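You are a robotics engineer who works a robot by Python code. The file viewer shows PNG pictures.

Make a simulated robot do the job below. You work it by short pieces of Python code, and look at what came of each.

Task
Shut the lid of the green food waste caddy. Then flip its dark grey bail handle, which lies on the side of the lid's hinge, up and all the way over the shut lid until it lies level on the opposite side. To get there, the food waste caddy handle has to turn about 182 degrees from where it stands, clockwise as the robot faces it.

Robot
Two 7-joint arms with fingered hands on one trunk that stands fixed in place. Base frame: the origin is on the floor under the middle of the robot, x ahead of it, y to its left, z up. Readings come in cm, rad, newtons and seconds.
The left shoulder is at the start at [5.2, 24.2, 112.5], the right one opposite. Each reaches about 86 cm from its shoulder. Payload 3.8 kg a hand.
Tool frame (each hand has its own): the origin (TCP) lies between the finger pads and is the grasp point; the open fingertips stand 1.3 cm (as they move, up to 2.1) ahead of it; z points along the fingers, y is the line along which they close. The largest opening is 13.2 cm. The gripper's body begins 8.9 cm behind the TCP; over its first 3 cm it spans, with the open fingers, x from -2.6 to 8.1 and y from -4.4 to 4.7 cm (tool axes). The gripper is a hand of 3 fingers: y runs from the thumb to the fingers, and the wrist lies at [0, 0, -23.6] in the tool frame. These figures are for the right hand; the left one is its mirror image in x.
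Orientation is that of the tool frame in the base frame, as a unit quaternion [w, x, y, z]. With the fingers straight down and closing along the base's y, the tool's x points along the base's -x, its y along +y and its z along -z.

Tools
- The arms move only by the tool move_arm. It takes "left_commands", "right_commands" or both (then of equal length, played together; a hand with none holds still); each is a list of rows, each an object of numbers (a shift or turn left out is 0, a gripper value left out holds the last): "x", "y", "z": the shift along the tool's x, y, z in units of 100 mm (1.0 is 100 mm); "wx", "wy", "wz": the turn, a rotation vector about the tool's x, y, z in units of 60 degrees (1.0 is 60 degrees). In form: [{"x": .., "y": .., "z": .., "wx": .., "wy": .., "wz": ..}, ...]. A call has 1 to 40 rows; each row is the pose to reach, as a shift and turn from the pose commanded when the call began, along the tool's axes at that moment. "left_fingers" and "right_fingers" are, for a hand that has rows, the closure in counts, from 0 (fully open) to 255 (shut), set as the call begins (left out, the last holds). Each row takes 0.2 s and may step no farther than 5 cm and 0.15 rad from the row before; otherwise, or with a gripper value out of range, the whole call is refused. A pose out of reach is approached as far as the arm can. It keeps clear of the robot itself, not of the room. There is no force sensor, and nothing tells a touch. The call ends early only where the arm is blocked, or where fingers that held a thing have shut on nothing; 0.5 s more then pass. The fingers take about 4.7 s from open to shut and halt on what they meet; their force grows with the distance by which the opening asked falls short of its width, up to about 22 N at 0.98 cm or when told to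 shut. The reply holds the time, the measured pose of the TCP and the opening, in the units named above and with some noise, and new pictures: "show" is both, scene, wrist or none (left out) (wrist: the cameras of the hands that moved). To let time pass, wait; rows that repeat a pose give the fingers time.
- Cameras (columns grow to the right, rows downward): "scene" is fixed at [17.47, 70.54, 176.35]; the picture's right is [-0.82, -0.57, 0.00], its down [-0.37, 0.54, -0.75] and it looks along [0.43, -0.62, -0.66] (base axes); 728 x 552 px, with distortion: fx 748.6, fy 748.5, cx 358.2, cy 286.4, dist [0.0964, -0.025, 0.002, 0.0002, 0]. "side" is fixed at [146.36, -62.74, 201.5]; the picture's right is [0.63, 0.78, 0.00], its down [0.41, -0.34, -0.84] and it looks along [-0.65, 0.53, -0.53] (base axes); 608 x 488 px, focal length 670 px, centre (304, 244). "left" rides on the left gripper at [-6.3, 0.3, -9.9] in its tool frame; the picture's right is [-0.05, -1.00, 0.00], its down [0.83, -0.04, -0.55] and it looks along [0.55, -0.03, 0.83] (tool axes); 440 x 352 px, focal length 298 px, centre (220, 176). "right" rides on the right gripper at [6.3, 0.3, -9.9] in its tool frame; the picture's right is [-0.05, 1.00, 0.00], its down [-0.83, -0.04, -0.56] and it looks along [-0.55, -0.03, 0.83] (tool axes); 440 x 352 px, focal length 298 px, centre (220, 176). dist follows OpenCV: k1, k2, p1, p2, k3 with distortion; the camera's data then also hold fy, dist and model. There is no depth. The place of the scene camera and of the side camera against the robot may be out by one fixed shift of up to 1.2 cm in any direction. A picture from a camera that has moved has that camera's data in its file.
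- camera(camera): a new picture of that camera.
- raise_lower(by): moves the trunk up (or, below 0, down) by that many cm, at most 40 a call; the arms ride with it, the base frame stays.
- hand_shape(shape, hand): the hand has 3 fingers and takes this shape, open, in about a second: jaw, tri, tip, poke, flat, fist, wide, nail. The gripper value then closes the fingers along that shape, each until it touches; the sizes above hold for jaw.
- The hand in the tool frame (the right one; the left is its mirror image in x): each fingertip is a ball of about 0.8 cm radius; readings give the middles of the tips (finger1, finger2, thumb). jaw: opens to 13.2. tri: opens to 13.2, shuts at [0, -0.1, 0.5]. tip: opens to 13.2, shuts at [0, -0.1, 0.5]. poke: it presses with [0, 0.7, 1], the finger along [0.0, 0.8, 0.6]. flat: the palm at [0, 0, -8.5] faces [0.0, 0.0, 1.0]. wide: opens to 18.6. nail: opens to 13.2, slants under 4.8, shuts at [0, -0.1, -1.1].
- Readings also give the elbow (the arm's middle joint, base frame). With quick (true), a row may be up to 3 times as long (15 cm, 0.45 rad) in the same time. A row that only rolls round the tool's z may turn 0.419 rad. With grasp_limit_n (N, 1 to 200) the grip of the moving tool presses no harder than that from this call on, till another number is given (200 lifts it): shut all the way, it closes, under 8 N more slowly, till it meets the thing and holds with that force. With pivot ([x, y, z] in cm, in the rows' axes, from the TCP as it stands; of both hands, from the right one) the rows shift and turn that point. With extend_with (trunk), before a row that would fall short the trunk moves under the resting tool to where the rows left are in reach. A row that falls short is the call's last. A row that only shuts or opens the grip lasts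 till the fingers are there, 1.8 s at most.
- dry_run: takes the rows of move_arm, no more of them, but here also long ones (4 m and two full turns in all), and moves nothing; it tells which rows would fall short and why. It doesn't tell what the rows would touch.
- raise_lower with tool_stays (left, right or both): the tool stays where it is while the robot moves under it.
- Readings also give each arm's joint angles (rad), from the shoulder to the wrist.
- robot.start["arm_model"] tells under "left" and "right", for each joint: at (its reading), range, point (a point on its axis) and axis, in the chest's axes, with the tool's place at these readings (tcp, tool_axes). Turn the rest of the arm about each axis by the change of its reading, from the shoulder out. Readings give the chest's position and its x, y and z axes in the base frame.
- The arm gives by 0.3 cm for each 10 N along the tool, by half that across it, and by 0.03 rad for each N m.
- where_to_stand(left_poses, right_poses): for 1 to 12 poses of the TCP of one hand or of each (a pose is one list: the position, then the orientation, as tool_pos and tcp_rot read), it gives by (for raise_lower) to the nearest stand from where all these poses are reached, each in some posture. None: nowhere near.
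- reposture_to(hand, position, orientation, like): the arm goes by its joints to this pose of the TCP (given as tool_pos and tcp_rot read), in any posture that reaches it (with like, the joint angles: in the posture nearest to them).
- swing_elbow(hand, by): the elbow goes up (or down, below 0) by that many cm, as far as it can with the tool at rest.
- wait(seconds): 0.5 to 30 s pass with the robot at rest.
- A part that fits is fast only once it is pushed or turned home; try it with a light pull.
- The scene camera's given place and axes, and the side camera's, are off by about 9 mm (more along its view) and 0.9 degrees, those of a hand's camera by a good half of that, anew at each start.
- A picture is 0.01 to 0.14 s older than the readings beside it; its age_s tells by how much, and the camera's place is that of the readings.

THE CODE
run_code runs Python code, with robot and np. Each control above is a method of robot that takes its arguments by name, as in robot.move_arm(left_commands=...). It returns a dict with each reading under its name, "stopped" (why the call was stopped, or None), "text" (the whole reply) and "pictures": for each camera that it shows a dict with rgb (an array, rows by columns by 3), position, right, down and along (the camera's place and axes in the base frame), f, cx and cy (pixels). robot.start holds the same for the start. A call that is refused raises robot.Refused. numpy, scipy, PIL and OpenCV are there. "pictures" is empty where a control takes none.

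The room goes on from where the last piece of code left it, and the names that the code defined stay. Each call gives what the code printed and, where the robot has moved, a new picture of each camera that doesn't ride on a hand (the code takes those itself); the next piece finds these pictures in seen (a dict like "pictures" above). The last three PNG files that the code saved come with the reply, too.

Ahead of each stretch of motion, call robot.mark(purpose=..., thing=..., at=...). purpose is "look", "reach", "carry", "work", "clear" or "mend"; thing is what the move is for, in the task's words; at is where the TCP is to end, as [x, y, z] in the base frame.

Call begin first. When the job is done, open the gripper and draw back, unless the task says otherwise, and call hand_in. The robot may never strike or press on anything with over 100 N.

Request:
begin()

```text
The code runs in /workdir/runs/start0.
time_s: 0.0
left_tool_pos: [24.96, 27.51, 130.05]
left_tcp_rot: [0.0, -0.001, 1.0, 0.0]
left_finger_gap: 13.19
left_shape: jaw
left_fingertips: [[-1.21, 7.39, 0.53], [1.18, 7.48, 0.46], [0.01, -7.51, 0.42]]
left_joint angles: [0.611, 2.485, 0.524, 1.681, -0.452, 2.011, -0.862]
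left_elbow: [4.24, 43.23, 138.27]
right_tool_pos: [30.29, 3.01, 130.04]
right_tcp_rot: [-0.001, 0.0, 1.0, 0.0]
right_finger_gap: 13.22
right_shape: jaw
right_fingertips: [[1.24, 7.34, 0.47], [-1.25, 7.37, 0.57], [0.01, -7.55, 0.36]]
right_joint angles: [2.66, 0.653, -1.112, 1.353, 2.334, -2.011, 0.01]
right_elbow: [28.08, -22.88, 139.22]
trunk travel left (down, up): [-42.9, 5.3]
chest position: [2.05, 0.05, 113.22]
chest axes: [[0.9435, 0.0004, -0.3313], [-0.0004, 1.0, 0.0], [0.3313, 0.0001, 0.9435]]
at 0 s; pictures: scene, side
```

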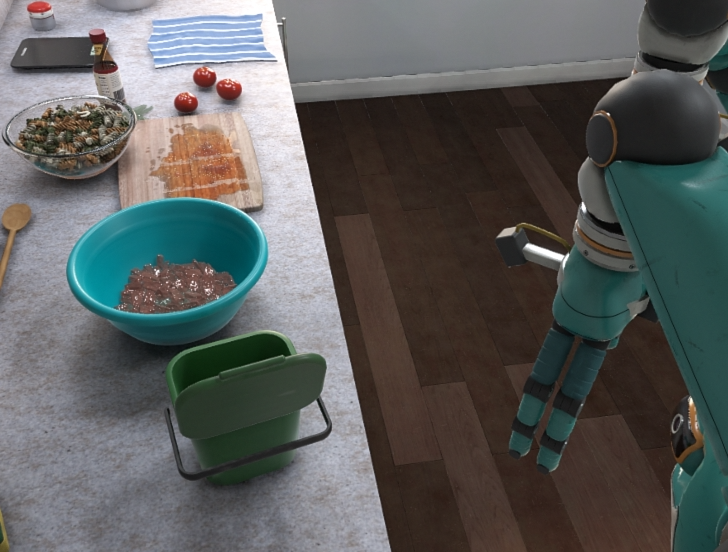

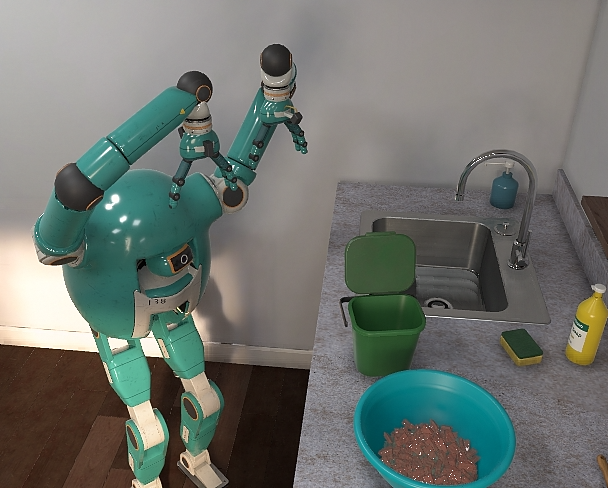

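```python
import cv2
from PIL import Image
s=robot.start
print(s.keys())
for k,v in s.items():
    if k not in('pictures','text'): print(k,v)
for k,p in s['pictures'].items():
    print(k,{a:b for a,b in p.items() if a!='rgb'})
def crop(p,box,sc,name):
    im=Image.fromarray(p['rgb']).crop(box); im=im.resize((im.width*sc,im.height*sc),Image.BICUBIC); im.save(name)
crop(s['pictures']['scene'],(140,310,360,500),5,'a.png')
crop(s['pictures']['side'],(320,220,450,390),6,'b.png')
```

```text
dict_keys(['stopped', 'text', 'time_s', 'left_tool_pos', 'left_tcp_rot', 'left_finger_gap', 'left_shape', 'left_fingertips', 'left_joint angles', 'left_elbow', 'right_tool_pos', 'right_tcp_rot', 'right_finger_gap', 'right_shape', 'right_fingertips', 'right_joint angles', 'right_elbow', 'trunk travel left (down, up)', 'chest position', 'chest axes', 'pictures', 'arm_model'])
stopped None
time_s 0.0
left_tool_pos [24.96, 27.51, 130.05]
left_tcp_rot [0.0, -0.001, 1.0, 0.0]
left_finger_gap 13.19
left_shape jaw
left_fingertips [[-1.21, 7.39, 0.53], [1.18, 7.48, 0.46], [0.01, -7.51, 0.42]]
left_joint angles [0.611, 2.485, 0.524, 1.681, -0.452, 2.011, -0.862]
left_elbow [4.24, 43.23, 138.27]
right_tool_pos [30.29, 3.01, 130.04]
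right_tcp_rot [-0.001, 0.0, 1.0, 0.0]
right_finger_gap 13.22
right_shape jaw
right_fingertips [[1.24, 7.34, 0.47], [-1.25, 7.37, 0.57], [0.01, -7.55, 0.36]]
right_joint angles [2.66, 0.653, -1.112, 1.353, 2.334, -2.011, 0.01]
right_elbow [28.08, -22.88, 139.22]
trunk travel left (down, up) [-42.9, 5.3]
chest position [2.05, 0.05, 113.22]
chest axes [[0.9435, 0.0004, -0.3313], [-0.0004, 1.0, 0.0], [0.3313, 0.0001, 0.9435]]
arm_model {'left': {'at': [0.61121, 2.48517, 0.52412, 1.67988, -0.45117, 2.00992, -0.86202], 'range': [[-1.15192, 2.96706], [-0.40143, 2.56563], [-2.56563, 2.56563], [0.03491, 2.51327], [-2.86234, 2.86234], [-2.00713, 2.00713], [-3.00197, 3.00197]], 'point': [[2.0, 17.39, 0.0], [3.17, 24.18, 0.35], [-0.03, 30.38, 7.05], [-6.09, 43.31, 24.78], [-2.08, 39.43, 33.04], [8.2, 27.53, 45.78], [10.02, 27.52, 40.59]], 'axis': [[0.0, -0.9553, -0.2955], [0.819, -0.1696, 0.5482], [0.3308, -0.6412, -0.6925], [0.8158, 0.5631, -0.1317], [-0.5076, 0.5881, -0.6297], [0.6133, 0.7599, 0.2153], [-0.3319, 0.0007, 0.9433]], 'slides': [False, False, False, False, False, False, False], 'tcp': [16.04, 27.51, 23.49], 'tool_axes': [[-0.9433, -0.0011, -0.3319], [-0.0008, 1.0, -0.001], [0.3319, -0.0007, -0.9433]]}, 'right': {'at': [2.66058, 0.6524, -1.11177, 1.3528, 2.33351, -2.0101, 0.0103], 'range': [[-1.15192, 2.96706], [-0.40143, 2.56563], [-2.56563, 2.56563], [0.03491, 2.51327], [-2.86234, 2.86234], [-2.00713, 2.00713], [-3.00197, 3.00197]], 'point': [[2.0, -17.39, 0.0], [2.94, -23.15, 3.68], [7.14, -23.96, 12.35], [16.21, -23.06, 33.21], [16.19, -15.29, 39.46], [13.16, 3.03, 47.52], [14.98, 3.03, 42.33]], 'axis': [[0.0, -0.9553, 0.2955], [0.8865, -0.1367, -0.442], [0.4342, -0.0838, 0.8969], [-0.8655, -0.3147, 0.3896], [-0.1498, 0.905, 0.3982], [0.9435, 0.0105, 0.3312], [0.3312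, 0.0001, -0.9436]], 'slides': [False, False, False, False, False, False, False], 'tcp': [20.99, 3.03, 25.22], 'tool_axes': [[-0.9436, -0.0002, -0.3312], [-0.0002, 1.0, 0.0], [0.3312, 0.0001, -0.9436]]}}
scene {'position': array([ 17.47,  70.54, 176.35]), 'right': array([-0.8226, -0.5686,  0.    ]), 'down': array([-0.374 ,  0.5411, -0.7532]), 'along': array([ 0.4283, -0.6196, -0.6577]), 'f': 748.6, 'cx': 358.2, 'cy': 286.4, 'fy': 748.5, 'dist': array([ 0.0964, -0.025 ,  0.002 ,  0.0002,  0.    ]), 'model': 'radial', 'age_s': 0.025}
right {'position': array([ 24.08,   3.48, 140.07]), 'right': array([5.120e-02, 9.987e-01, 3.000e-04]), 'down': array([ 0.831 , -0.0428,  0.5547]), 'along': array([ 0.554 , -0.0282, -0.8321]), 'f': 298.4, 'cx': 220.0, 'cy': 176.0, 'age_s': 0.035}
left {'position': array([ 31.3 ,  27.84, 140.25]), 'right': array([ 5.310e-02, -9.986e-01,  2.000e-04]), 'down': array([-0.8309, -0.0441,  0.5545]), 'along': array([-0.5538, -0.0297, -0.8321]), 'f': 298.4, 'cx': 220.0, 'cy': 176.0, 'age_s': 0.031}
side {'position': array([146.36, -62.74, 201.5 ]), 'right': array([0.6319, 0.775 , 0.    ]), 'down': array([ 0.4146, -0.338 , -0.8449]), 'along': array([-0.6548,  0.5339, -0.5349]), 'f': 670.4, 'cx': 304.0, 'cy': 244.0, 'age_s': 0.032}
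at 0 s; pictures: a.png, b.png
```

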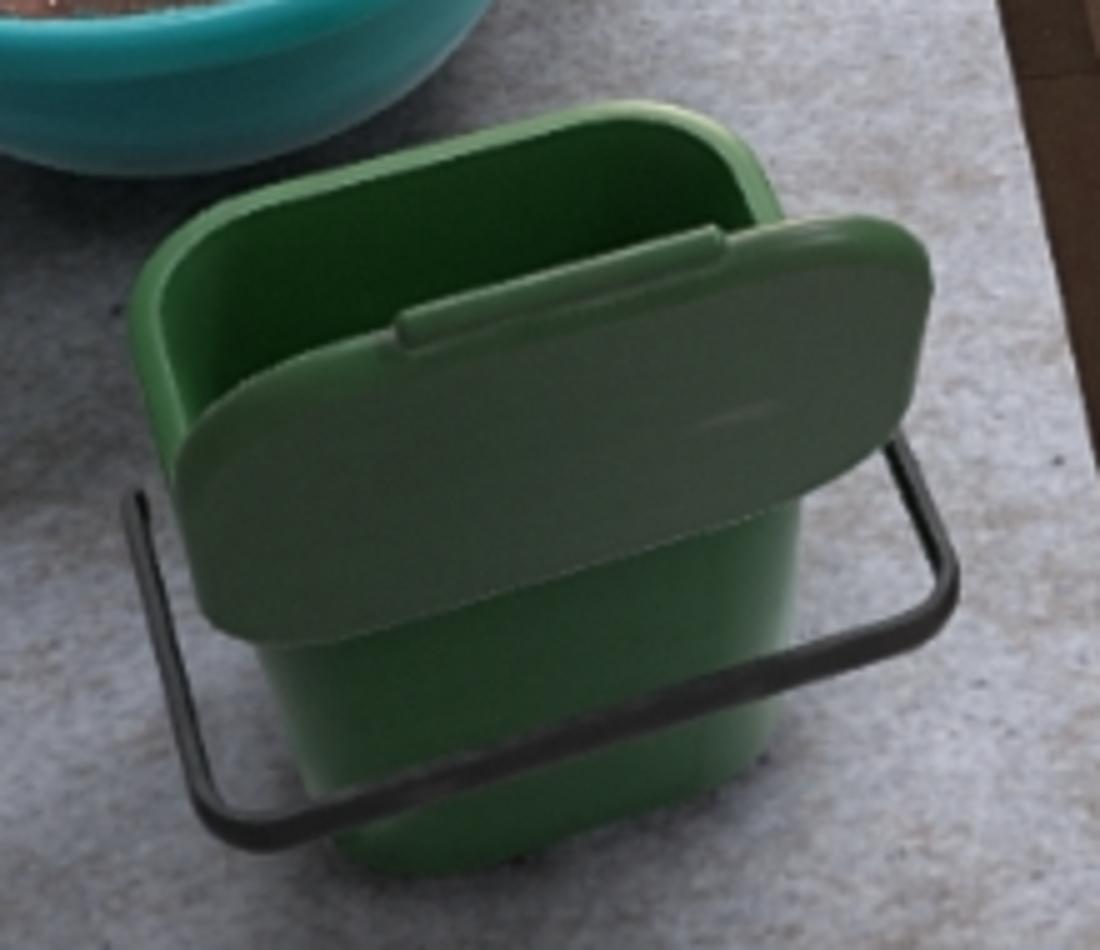

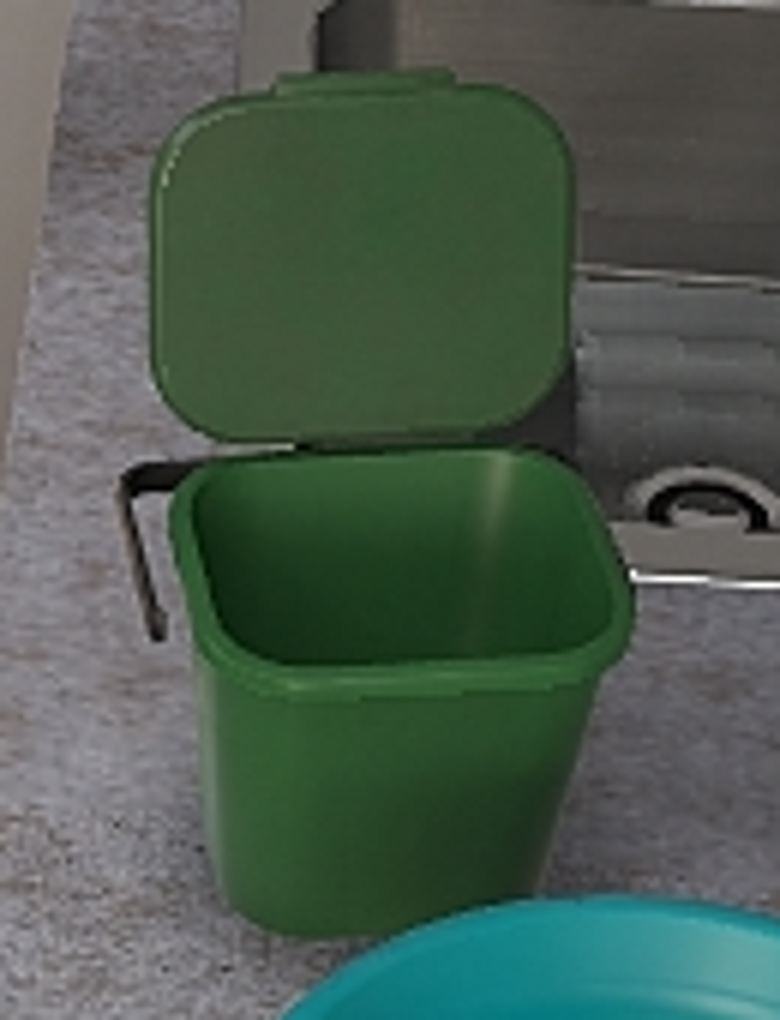

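```python
P=s['pictures']
def ray(p,u,v):
    if 'dist' in p:
        K=np.array([[p['f'],0,p['cx']],[0,p['fy'],p['cy']],[0,0,1]])
        x,y=cv2.undistortPoints(np.array([[[u,v]]],float),K,np.array(p['dist']))[0,0]
    else:
        x,y=(u-p['cx'])/p['f'],(v-p['cy'])/p['f']
    d=np.array(p['right'])*x+np.array(p['down'])*y+np.array(p['along'])
    return np.array(p['position']),d/np.linalg.norm(d)
def proj(p,X):
    X=np.atleast_2d(X)-np.array(p['position'])
    c=np.stack([X@p['right'],X@p['down'],X@p['along']],1)
    K=np.array([[p['f'],0,p['cx']],[0,p.get('fy',p['f']),p['cy']],[0,0,1]])
    return cv2.projectPoints(c,np.zeros(3),np.zeros(3),K,np.array(p.get('dist',np.zeros(5)),float))[0][:,0]
def tri(*rs):
    A=np.zeros((3,3));b=np.zeros(3)
    for o,d in rs:
        M=np.eye(3)-np.outer(d,d);A+=M;b+=M@o
    X=np.linalg.solve(A,b)
    return X,[round(float(np.linalg.norm(np.cross(X-o,d))),2) for o,d in rs]
def onz(r,z):
    o,d=r; return o+d*(z-o[2])/d[2]
np.set_printoptions(precision=2,suppress=True)
A=lambda u,v: ray(P['scene'],140+(u+.5)/5-.5,310+(v+.5)/5-.5)
B=lambda u,v: ray(P['side'],320+(u+.5)/6-.5,220+(v+.5)/6-.5)
print('tab near',tri(A(718,228),B(278,75)))
print('tab far',tri(A(398,315),B(452,68)))
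print('handle near corner',tri(A(945,605),B(128,478)))
Image.fromarray(np.hstack([P['left']['rgb'],P['right']['rgb']])).resize((1760,704),Image.BICUBIC).save('a.png')
```

```text
tab near (array([ 53.4 ,  31.61, 121.37]), [0.15, 0.15])
tab far (array([ 57.17,  37.07, 121.37]), [0.03, 0.03])
handle near corner (array([ 52.26,  25.86, 104.12]), [0.34, 0.34])
at 0 s; pictures: a.png
```

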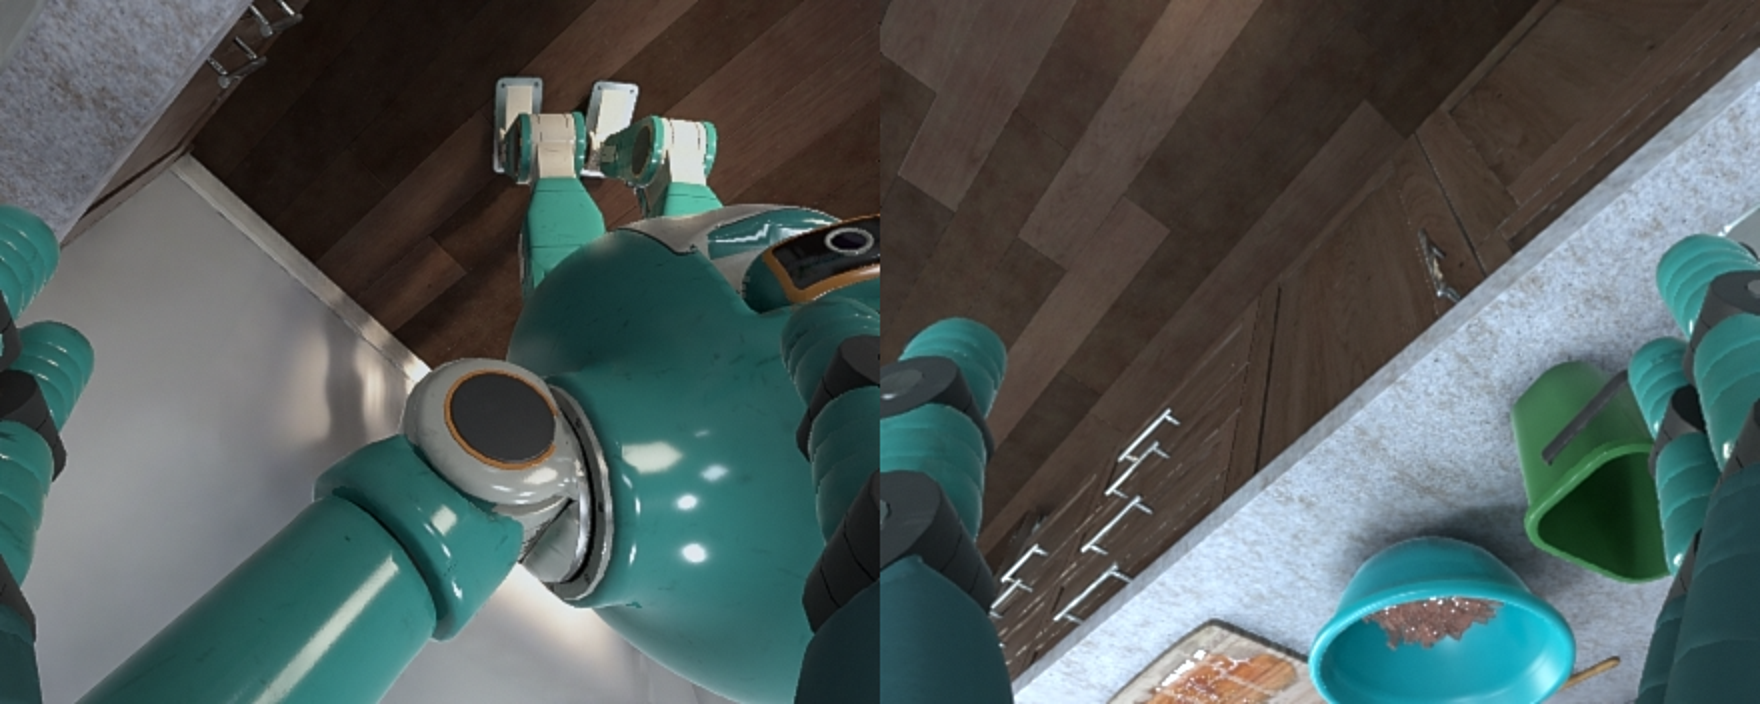

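```python
def avg(cam,n=6):
    ps=[robot.camera(camera=cam)['pictures'][cam] for _ in range(n)]
    p=dict(ps[-1]); p['rgb']=np.mean([q['rgb'].astype(float) for q in ps],0).round().astype(np.uint8)
    for k in('position','right','down','along'): p[k]=np.mean([q[k] for q in ps],0)
    return p
P0={c:avg(c) for c in('scene','side','right')}
def gcrop(p,box,sc,name,pts=None,lines=None,gamma=0.75,step=10):
    x0,y0,x1,y1=box
    a=(255*(p['rgb'][y0:y1,x0:x1]/255.)**gamma).astype(np.uint8)
    a=cv2.resize(a,None,fx=sc,fy=sc,interpolation=cv2.INTER_CUBIC)
    T=lambda u,v:(int(round((u-x0+.5)*sc-.5)),int(round((v-y0+.5)*sc-.5)))
    for u in range((x0//step+1)*step,x1,step):
        cv2.line(a,T(u,y0),T(u,y0+1.5),(255,255,0),1); cv2.putText(a,str(u),(T(u,y0)[0]-12,24),0,0.38,(255,255,0),1)
    for v in range((y0//step+1)*step,y1,step):
        cv2.line(a,T(x0,v),T(x0+1.5,v),(255,255,0),1); cv2.putText(a,str(v),(14,T(x0,v)[1]+4),0,0.38,(255,255,0),1)
    if pts is not None:
        for q in proj(p,np.array(pts,float)): cv2.circle(a,T(*q),3,(255,0,0),-1)
    if lines is not None:
        for L in lines:
            q=proj(p,np.array(L,float))
            for i in range(len(q)-1): cv2.line(a,T(*q[i]),T(*q[i+1]),(255,0,255),1,cv2.LINE_AA)
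    Image.fromarray(a).save(name)
gcrop(P0['scene'],(150,320,350,495),6,'a.png')
gcrop(P0['side'],(325,225,440,385),7,'b.png')
gcrop(P0['right'],(300,165,410,300),8,'c.png')
```

```text
at 0 s; pictures: a.png, b.png, c.png
```

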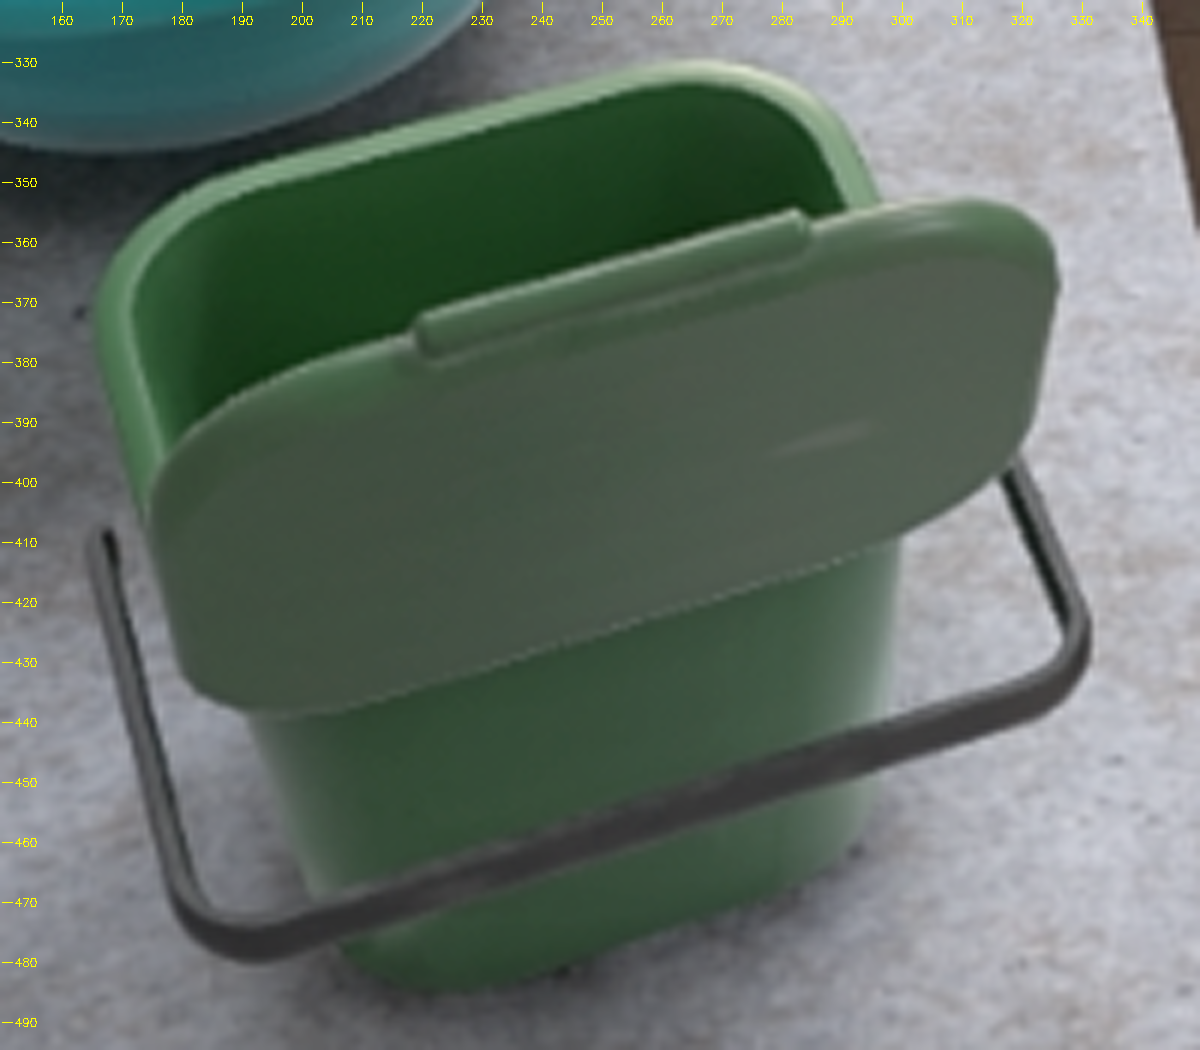

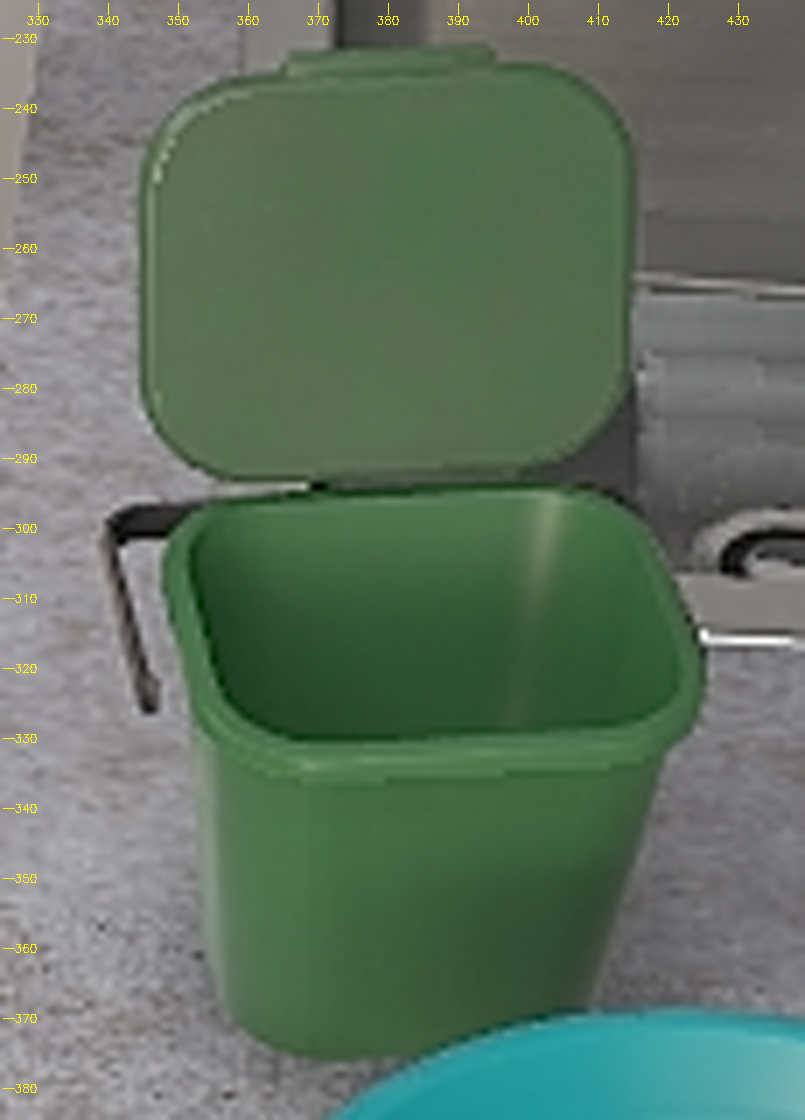

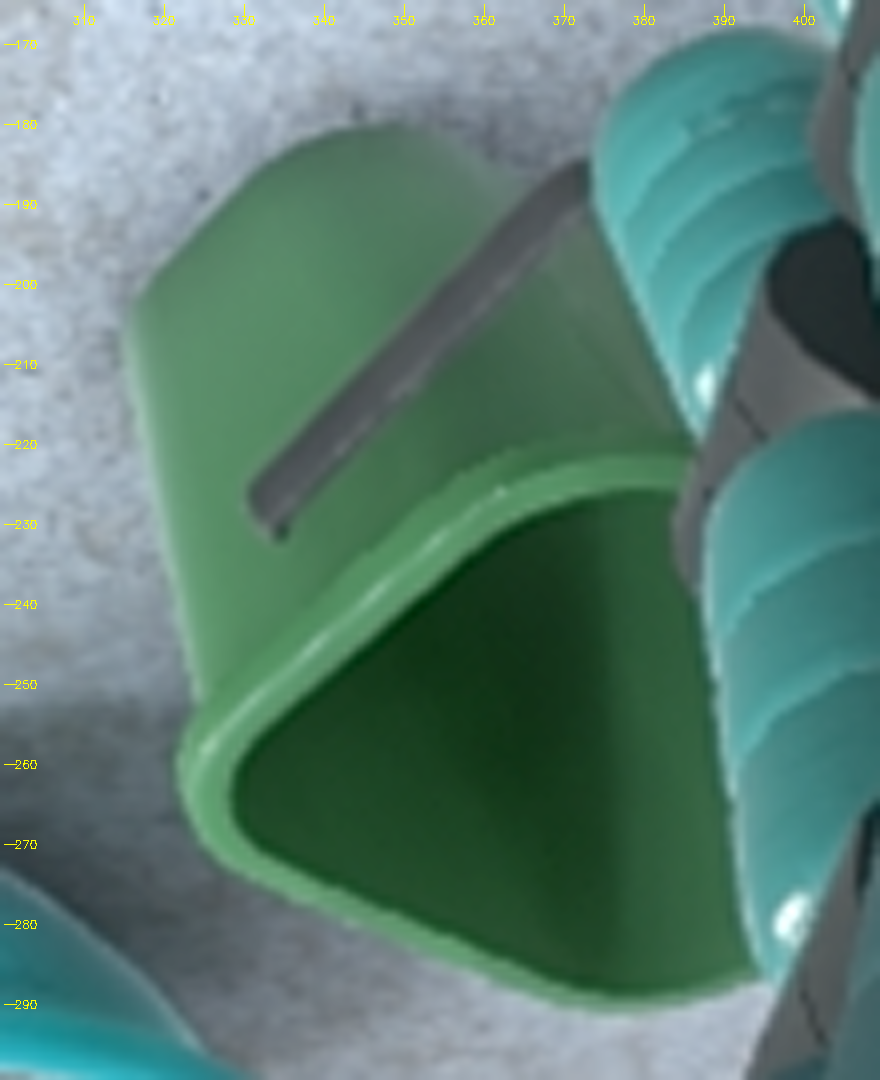

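```python
from scipy.optimize import least_squares
from scipy.spatial.transform import Rotation as Rot, Slerp
def px(pts,o,sc): return (np.array(pts,float)+.5)/sc-.5+np.array(o)
obs={
('scene','rim'):px([(168,440),(150,385),(134,320),(140,275),(175,232),(230,203),(300,185),(400,158),(500,130),(600,100),(680,83),(740,90),(800,125),(830,170),(846,208)],(150,320),6),
('scene','h'):px([(120,620),(150,750),(180,880),(205,922),(250,940),(330,920),(500,866),(700,800),(900,735),(1020,700),(1062,672),(1075,630),(1050,560),(1012,470)],(150,320),6),
('side','rim'):px([(190,550),(205,515),(240,502),(320,495),(450,490),(570,488),(620,508),(650,555),(675,630),(683,680),(660,715),(600,730),(450,738),(320,742),(260,730),(222,690),(205,620)],(325,225),7),
('side','h'):px([(130,630),(112,545),(125,522),(170,517)],(325,225),7),
('right','rim'):px([(670,490),(600,495),(530,515),(450,570),(350,660),(260,740),(232,795),(250,845),(330,885),(450,940),(560,985),(640,995),(720,982)],(300,165),8),
('right','h'):px([(400,365),(500,255),(575,182)],(300,165),8),
('side','lidin'):px([(148,300),(150,180),(180,110),(250,82),(400,76),(520,70),(590,92),(628,160),(626,300),(618,390),(580,445),(510,468),(350,476),(240,476),(180,452),(150,400)],(325,225),7),
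('scene','lidin'):px([(175,445),(230,398),(320,358),(400,335),(850,212),(950,199),(1010,205)],(150,320),6),
('scene','lidout'):px([(155,560),(185,670),(225,705),(300,715),(400,692),(600,632),(800,570),(900,535),(990,485),(1030,420),(1055,300),(1020,262),(940,258),(800,297),(600,357),(400,415),(280,450),(200,495)],(150,320),6),
}
ptobs={('scene','hend+'):px([(103,535)],(150,320),6),('side','hend-'):px([(150,700)],(325,225),7),('right','hend-'):px([(265,515)],(300,165),8),
('scene','tab-'):px([(800,214)],(150,320),6),('scene','tab+'):px([(418,322)],(150,320),6),('side','tab-'):px([(288,56)],(325,225),7),('side','tab+'):px([(492,48)],(325,225),7)}
def rrect(a,b,r,n=12):
    o=[]
    for k,(sx,sy) in enumerate([(1,1),(-1,1),(-1,-1),(1,-1)]):
        for t in np.linspace(0,np.pi/2,n)+k*np.pi/2: o.append((sx*(a-r)+r*np.cos(t),sy*(b-r)+r*np.sin(t)))
    o.append(o[0]); return np.array(o)
names='cx cy th zr a b r zp hw L hr ha hn hz la A B R lt tw tl'.split()
x0=dict(cx=62,cy=29,th=0.96,zr=108,a=7,b=5.5,r=2.8,zp=104,hw=8.8,L=10,hr=2,ha=-0.035,hn=6.3,hz=108.5,la=1.8,A=7.8,B=6.3,R=3.4,lt=1.0,tw=3.3,tl=0.7)
def frame(m):
    u=np.array([np.cos(m['th']),np.sin(m['th']),0]); n=np.array([-u[1],u[0],0]); return np.array([m['cx'],m['cy'],0]),u,n,np.array([0,0,1.])
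def model(m):
    c,u,n,z=frame(m); W=lambda q: c+np.atleast_2d(q)@np.array([u,n,z])
    o={}
    r=rrect(m['a'],m['b'],m['r']); o['rim']=W(np.c_[r,np.full(len(r),m['zr'])])
    hw,L,hr=m['hw'],m['L'],m['hr']
    h=[(hw,0)]+[(hw-hr+hr*np.cos(t),L-hr+hr*np.sin(t)) for t in np.linspace(0,np.pi/2,8)]
    h=np.array(h+[(-a,b) for a,b in h[::-1]])
    o['h']=W(np.c_[h[:,0],h[:,1]*np.cos(m['ha']),m['zp']+h[:,1]*np.sin(m['ha'])])
    o['hend+']=o['h'][:1];o['hend-']=o['h'][-1:]
    la=m['la']; d=np.array([-np.cos(la),np.sin(la)]); up=np.array([np.sin(la),np.cos(la)])
    def Lp(uu,ss,tt):
        uu,ss=np.atleast_1d(uu),np.atleast_1d(ss); return W(np.c_[uu,m['hn']+ss*d[0]+tt*up[0],m['hz']+ss*d[1]+tt*up[1]])
    r=rrect(m['A'],m['B'],m['R'])
    o['lidin']=Lp(r[:,0],r[:,1]+m['B'],0); o['lidout']=Lp(r[:,0],r[:,1]+m['B'],m['lt'])
    o['tab+']=Lp(m['tw'],2*m['B']+m['tl'],0.1);o['tab-']=Lp(-m['tw'],2*m['B']+m['tl'],0.1)
    return o
def pert(p,d):
    q=dict(p);R=Rot.from_rotvec(d[3:]); q['position']=p['position']+d[:3]
    for k in('right','down','along'): q[k]=R.apply(p[k])
    return q
def dcurve(q,pts):
    a,b=q[:-1],q[1:]; ab=b-a; out=[]
    for p in pts:
        t=np.clip(((p-a)*ab).sum(1)/((ab*ab).sum(1)+1e-12),0,1); e=p-a-t[:,None]*ab; dd=np.linalg.norm(e,axis=1); i=dd.argmin()
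        out.append(dd[i]*np.sign(ab[i,0]*e[i,1]-ab[i,1]*e[i,0]))
    return np.array(out)
cams=['scene','side','right']; sig={'scene':(0.7,0.009),'side':(0.7,0.009),'right':(0.3,0.005)}
def unpack(x): 
    return dict(zip(names,x)),{c:pert(P0[c],x[len(names)+6*i:len(names)+6*i+6]) for i,c in enumerate(cams)}
def res(x):
    m,C=unpack(x);M=model(m);r=[]
    for (c,k),p in obs.items(): r+=list(dcurve(proj(C[c],M[k]),p)/0.6)
    for (c,k),p in ptobs.items(): r+=list((proj(C[c],M[k])-p).ravel()/1.2)
    for i,c in enumerate(cams):
        d=x[len(names)+6*i:len(names)+6*i+6]; r+=list(d[:3]/sig[c][0])+list(d[3:]/sig[c][1])
    r.append((m['ha']+0.035)/0.02)
    return np.array(r)
sol=least_squares(res,np.r_[[x0[k] for k in names],np.zeros(18)],loss='soft_l1',x_scale='jac')
m,C=unpack(sol.x); sd=np.sqrt(np.diag(np.linalg.inv(sol.jac.T@sol.jac)))
for k,e in zip(names,sd): print(k,round(m[k],3),round(e,3))
print(sol.x[len(names):].reshape(3,6)*[1,1,1,57,57,57],np.sqrt(np.mean(sol.fun**2)))
M=model(m); L_=[M[k] for k in('rim','h','lidin','lidout')]
gcrop(C['scene'],(150,320,350,495),5,'a.png',lines=L_)
gcrop(C['side'],(325,225,440,385),6,'b.png',lines=L_)
gcrop(C['right'],(300,165,440,300),6,'c.png',lines=L_)
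```

```text
cx 65.939 0.539
cy 27.818 0.623
th 0.989 0.01
zr 105.716 0.588
a 7.459 0.06
b 6.223 0.08
r 3.066 0.172
zp 102.763 0.636
hw 9.191 0.072
L 10.131 0.134
hr 1.589 0.158
ha -0.059 0.021
hn 6.863 0.118
hz 106.069 0.591
la 1.914 0.008
A 8.188 0.074
B 6.839 0.075
R 3.71 0.171
lt 1.273 0.049
tw 3.382 0.113
tl 0.772 0.16
[[-1.43  0.66  0.2  -0.03 -0.17  0.75]
 [-0.23  0.25 -0.05 -0.23 -0.7  -0.09]
 [ 0.18 -0.15 -0.03 -0.03  0.02 -0.61]] 0.7546914186251866
at 0 s; pictures: a.png, b.png, c.png
```

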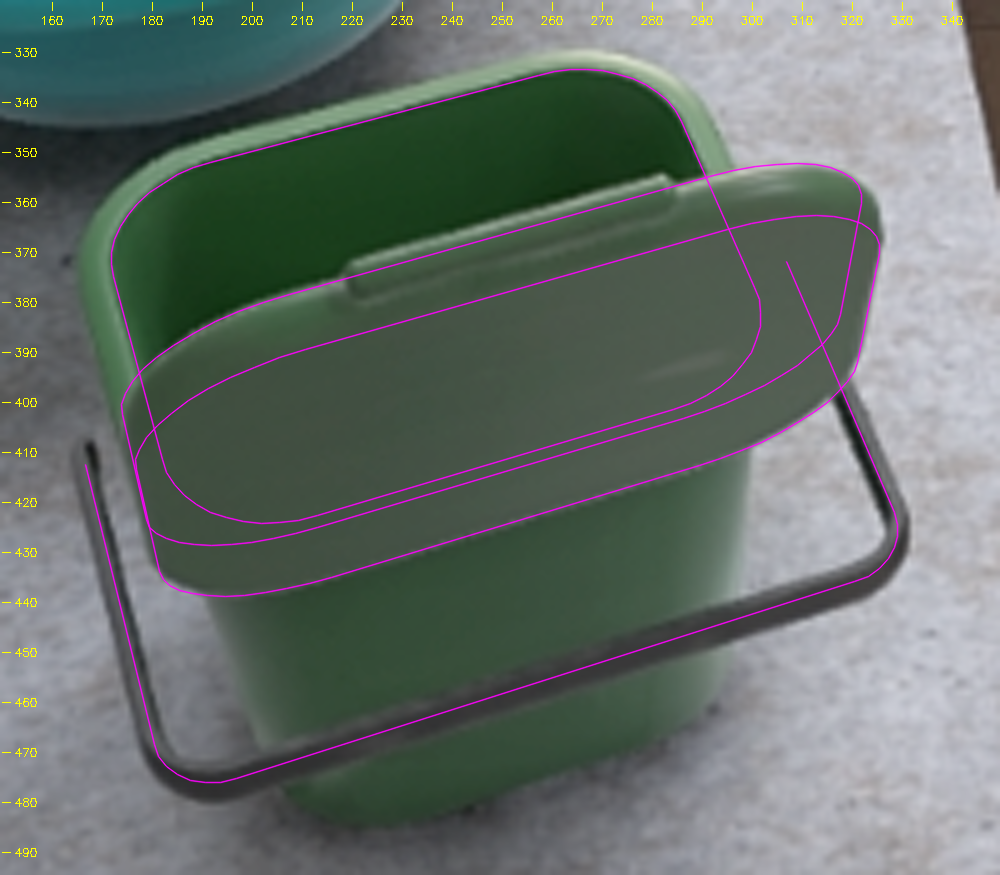

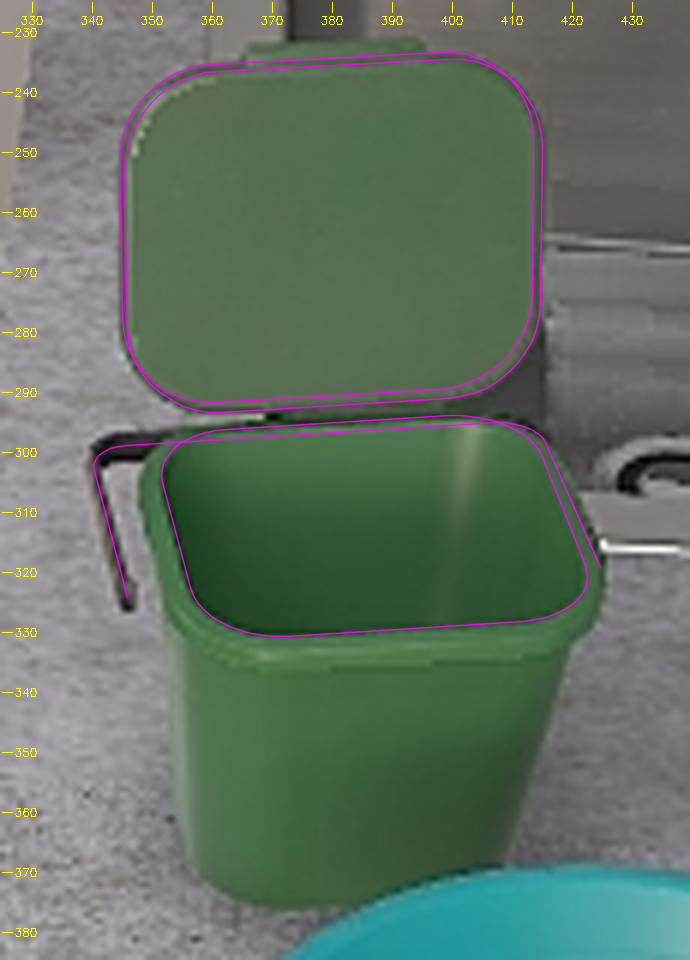

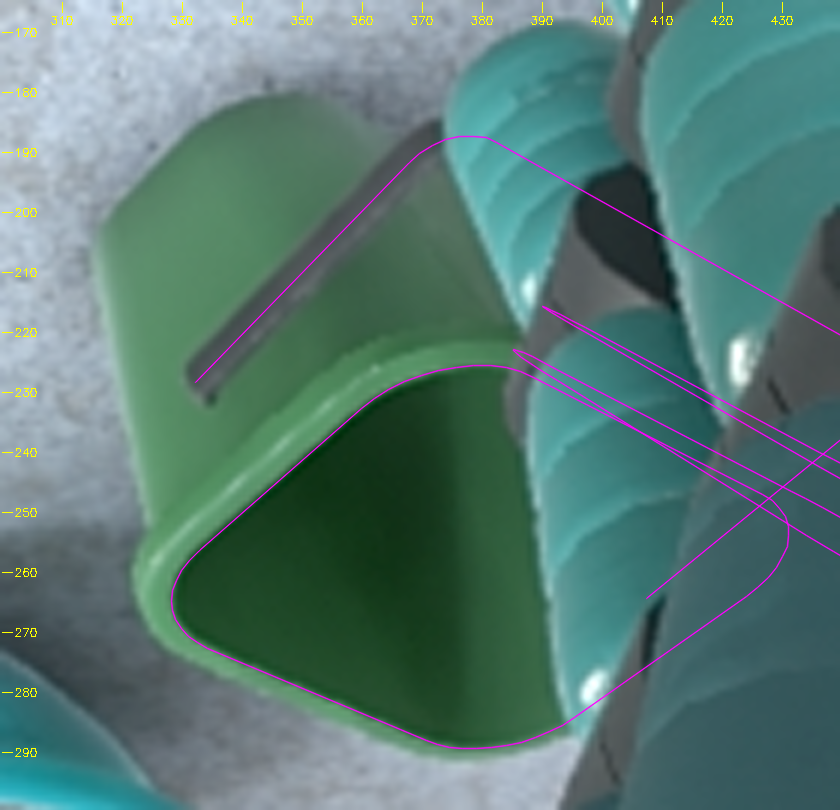

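```python
def RQ(q): return Rot.from_quat([q[1],q[2],q[3],q[0]])
def QR(R): q=R.as_quat(); return [float(q[3]),float(q[0]),float(q[1]),float(q[2])]
def tips(r,h): return np.array(r[h+'_tool_pos'])+RQ(r[h+'_tcp_rot']).apply(r[h+'_fingertips'])
T=np.vstack([tips(s,'left'),tips(s,'right')]);print(T)
print(proj(C['scene'],T),proj(C['side'],T),proj(C['right'],T[3:]))
gcrop(C['scene'],(490,410,590,490),10,'a.png',pts=T)
gcrop(C['side'],(155,120,320,220),7,'b.png',pts=T)
gcrop(C['right'],(0,90,440,260),3,'c.png',pts=T[3:],step=20)
```

```text
[[ 26.16  34.9  129.52]
 [ 23.77  34.99 129.59]
 [ 24.97  20.   129.63]
 [ 29.05  10.35 129.57]
 [ 31.54  10.38 129.47]
 [ 30.28  -4.54 129.68]]
[[527.35 446.74]
 [556.73 462.52]
 [615.68 339.11]
 [611.58 265.22]
 [586.66 257.02]
 [652.75 190.13]] [[300.42 148.91]
 [294.76 145.44]
 [249.27 163.34]
 [225.21 181.43]
 [231.46 185.79]
 [170.75 203.19]] [[415.86 117.25]
 [397.43 171.7 ]
 [ 37.34 167.61]]
at 0 s; pictures: a.png, b.png, c.png
```

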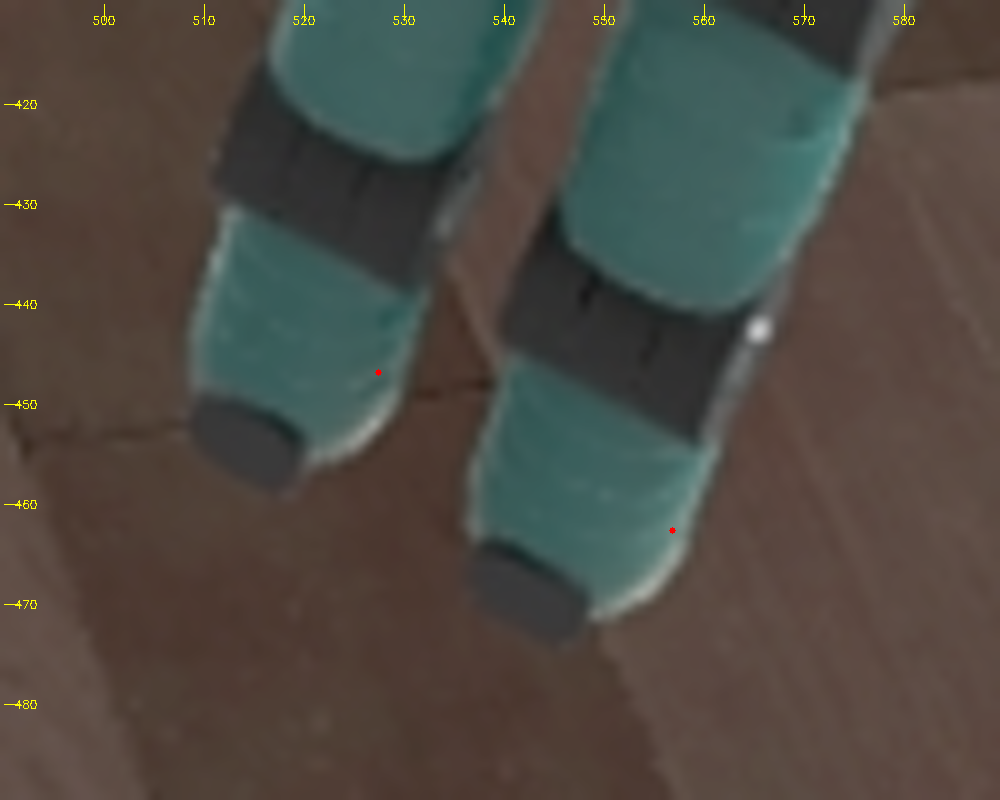

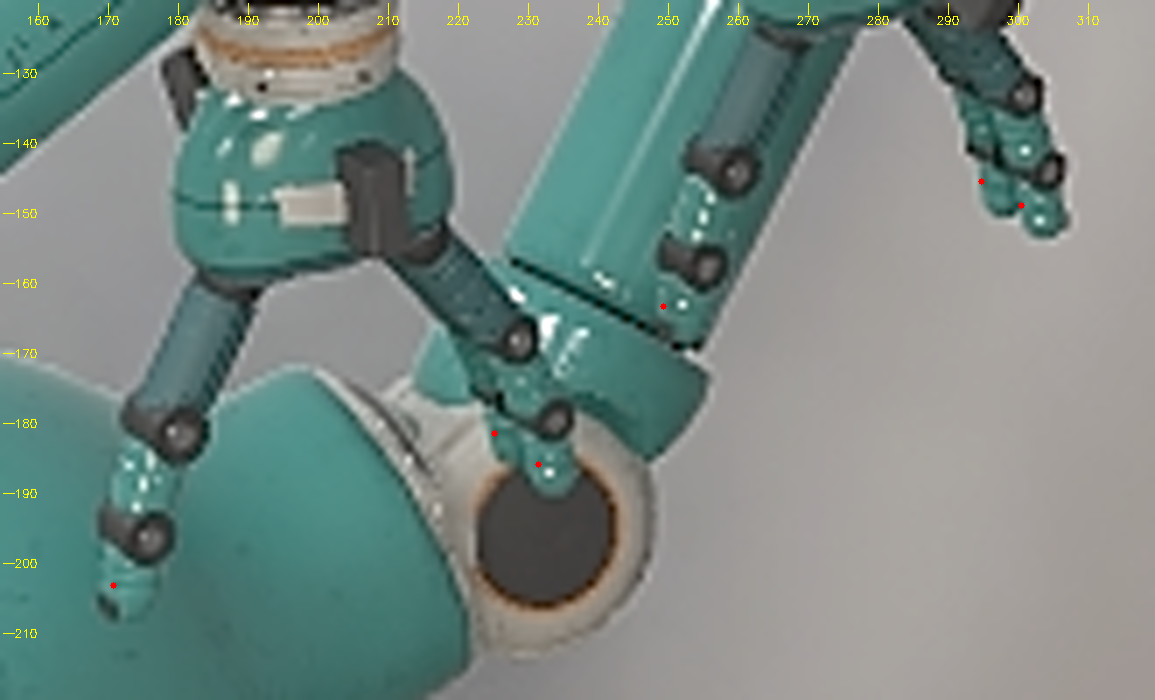

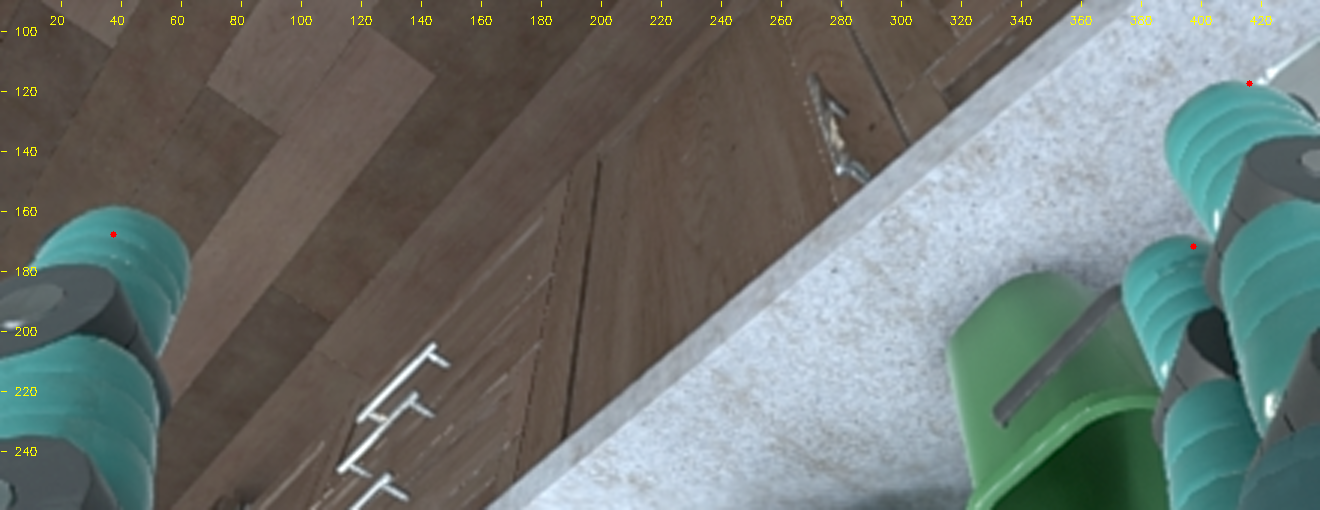

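```python
known={'scene':[(T[0],(519.3,445.8),1.2),(T[1],(547.3,461),1.2)],
'side':[(T[0],(303.5,150.2),.7),(T[1],(297.8,147),.7),(T[2],(252,165),1),(T[4],(233.3,186.8),.7),(T[5],(172.5,204.5),.7)],
'right':[(T[3],(412.5,141),3),(T[4],(394,188),3),(T[5],(38,183),3)]}
def res2(x):
    m,C=unpack(x); r=list(res(x))
    for c,l in known.items():
        for X,p,sg in l: r+=list((proj(C[c],X)[0]-p)/sg)
    return np.array(r)
sol=least_squares(res2,sol.x,loss='soft_l1',x_scale='jac',f_scale=2)
m,C=unpack(sol.x); sd=np.sqrt(np.diag(np.linalg.inv(sol.jac.T@sol.jac)))
for k,e in zip(names,sd): print(k,round(m[k],3),round(e,3),end='; ')
print(sol.x[len(names):].reshape(3,6)*[1,1,1,57,57,57],np.sqrt(np.mean(sol.fun**2)),sol.fun[-20:])
c0,U,N,Z=frame(m)
loc=lambda X:(np.array(X)-c0)@np.array([U,N,Z]).T
W=lambda *q: c0+np.array(q,float)@np.array([U,N,Z])
# counter edge
for z in(88,89,90,91,92):
    print(z,[loc(onz(ray(C['scene'],*p),z)) for p in[(296,110),(390,550)]],[loc(onz(ray(C['side'],*p),z)) for p in[(338,183),(295,486)]])
for z in (98,100,102):
    print('bowl',z,loc(onz(ray(C['scene'],175,316),z)),loc(onz(ray(C['side'],420,370),z)))
print(loc([5.2,24.2,112.5]),loc([5.2,-24.2,112.5]),loc(s['left_tool_pos']),loc(s['right_tool_pos']))
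print('tap',loc(onz(ray(C['side'],518,265),90)))
```

```text
cx 65.047 0.177; cy 27.838 0.202; th 0.99 0.005; zr 105.727 0.179; a 7.44 0.043; b 6.202 0.065; r 3.048 0.145; zp 102.82 0.219; hw 9.167 0.048; L 10.065 0.094; hr 1.523 0.155; ha -0.06 0.016; hn 6.816 0.083; hz 106.125 0.174; la 1.91 0.006; A 8.173 0.051; B 6.836 0.062; R 3.717 0.148; lt 1.265 0.041; tw 3.367 0.087; tl 0.771 0.156; [[-1.81  0.31  0.42  0.12  0.16  0.82]
 [-0.47  0.71 -0.33 -0.22 -0.55  0.19]
 [-0.47 -0.09 -0.29 -0.01 -0.08 -0.48]] 0.7682294473412115 [-0.61 -0.36  0.23  0.15 -0.71 -0.02 -0.66 -0.42 -0.35 -0.4   0.57  0.42
  0.39 -0.04 -0.06 -1.62  0.12 -0.1   0.13  0.19]
88 [array([-37.34, -95.39,  88.  ]), array([-13.2 ,  19.54,  88.  ])] [array([ 3.36, 96.31, 88.  ]), array([-23.64, -31.14,  88.  ])]
89 [array([-36.82, -93.59,  89.  ]), array([-12.95,  20.05,  89.  ])] [array([ 3.05, 94.43, 89.  ]), array([-23.7, -31.9,  89. ])]
90 [array([-36.3 , -91.78,  90.  ]), array([-12.71,  20.57,  90.  ])] [array([ 2.75, 92.55, 90.  ]), array([-23.77, -32.66,  90.  ])]
91 [array([-35.78, -89.98,  91.  ]), array([-12.46,  21.08,  91.  ])] [array([ 2.45, 90.66, 91.  ]), array([-23.83, -33.42,  91.  ])]
92 [array([-35.26, -88.17,  92.  ]), array([-12.21,  21.59,  92.  ])] [array([ 2.15, 88.78, 92.  ]), array([-23.89, -34.17,  92.  ])]
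bowl 98 [  4.66 -22.31  98.  ] [  5.73 -11.42  98.  ]
bowl 100 [  4.77 -20.1  100.  ] [  5.02 -13.46 100.  ]
bowl 102 [  4.87 -17.89 102.  ] [  4.31 -15.51 102.  ]
[-35.86  48.05 112.5 ] [-76.33  21.51 112.5 ] [-22.26  33.34 130.05] [-39.82  15.45 130.04]
tap [47.73 36.83 90.  ]
at 0 s; pictures: none, as the robot has not moved
```

```python
rad=np.radians
def ori(phi,t):
    e=np.cos(rad(phi))*N+np.sin(rad(phi))*Z
    x=np.sin(rad(t))*U+np.cos(rad(t))*e; z=np.cos(rad(t))*U-np.sin(rad(t))*e
    return Rot.from_matrix(np.c_[x,np.cross(z,x),z])
f2=np.array([-1.2,2.6,0.9])
def lidpose(la,off=0,uu=-2.5,ss=11.3):
    k=1-la/109.5
    R=ori(-10+95*k,12+10*k)
    a=rad(la); t=m['lt']+0.8+off
    tip=W(uu,m['hn']-ss*np.cos(a)+t*np.sin(a),m['hz']+ss*np.sin(a)+t*np.cos(a))
    return tip-R.apply(f2),R
def hpose(phi,back=0,r=8.85,uu=-8.9,t=10):
    R=ori(phi,t)
    return W(uu,r*np.cos(rad(phi)),m['zp']+r*np.sin(rad(phi)))-R.apply([0,0,back]),R
cur=(np.array(s['right_tool_pos']),RQ(s['right_tcp_rot']))
def rows(poses,base):
    p0,R0=base;o=[]
    for p,R in poses:
        d=R0.inv().apply(p-p0)/10; w=(R0.inv()*R).as_rotvec()/rad(60)
        o.append(dict(zip(('x','y','z','wx','wy','wz'),map(float,np.r_[d,w]))))
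    return o
plan=[lidpose(109.5,2)]+[lidpose(a) for a in(109.5,80,55,30,0)]+[lidpose(0,3),hpose(45,5),hpose(-2,4)]+[hpose(a) for a in np.linspace(-2,180,9)]+[hpose(180,10)]
r=robot.dry_run(right_commands=rows(plan,cur));print(r['text']);print({k:v for k,v in r.items() if k!='text'})
print(robot.where_to_stand(right_poses=[list(map(float,p))+QR(R) for p,R in plan[::2]])['text'])
```

```text
right hand would fall short: row 17 (row 17: the arm is stretched; short by 3.0 cm and 5.131 rad; another posture of the arm reaches the last pose; with extend_with the robot looks for a place from which the rows are in reach)
right fingertips at the last pose, as now bent (base frame): [[65.0, 6.4, 95.5], [62.8, 7.3, 95.5], [63.8, 6.7, 110.4]]
{'stopped': None, 'right hand would fall short': 'row 17 (row 17: the arm is stretched; short by 3.0 cm and 5.131 rad; another posture of the arm reaches the last pose; with extend_with the robot looks for a place from which the rows are in reach)', 'right fingertips at the last pose, as now bent (base frame)': [[65.0, 6.4, 95.5], [62.8, 7.3, 95.5], [63.8, 6.7, 110.4]], 'pictures': {}}
by: 0.0
at 0 s; pictures: scene, side
```

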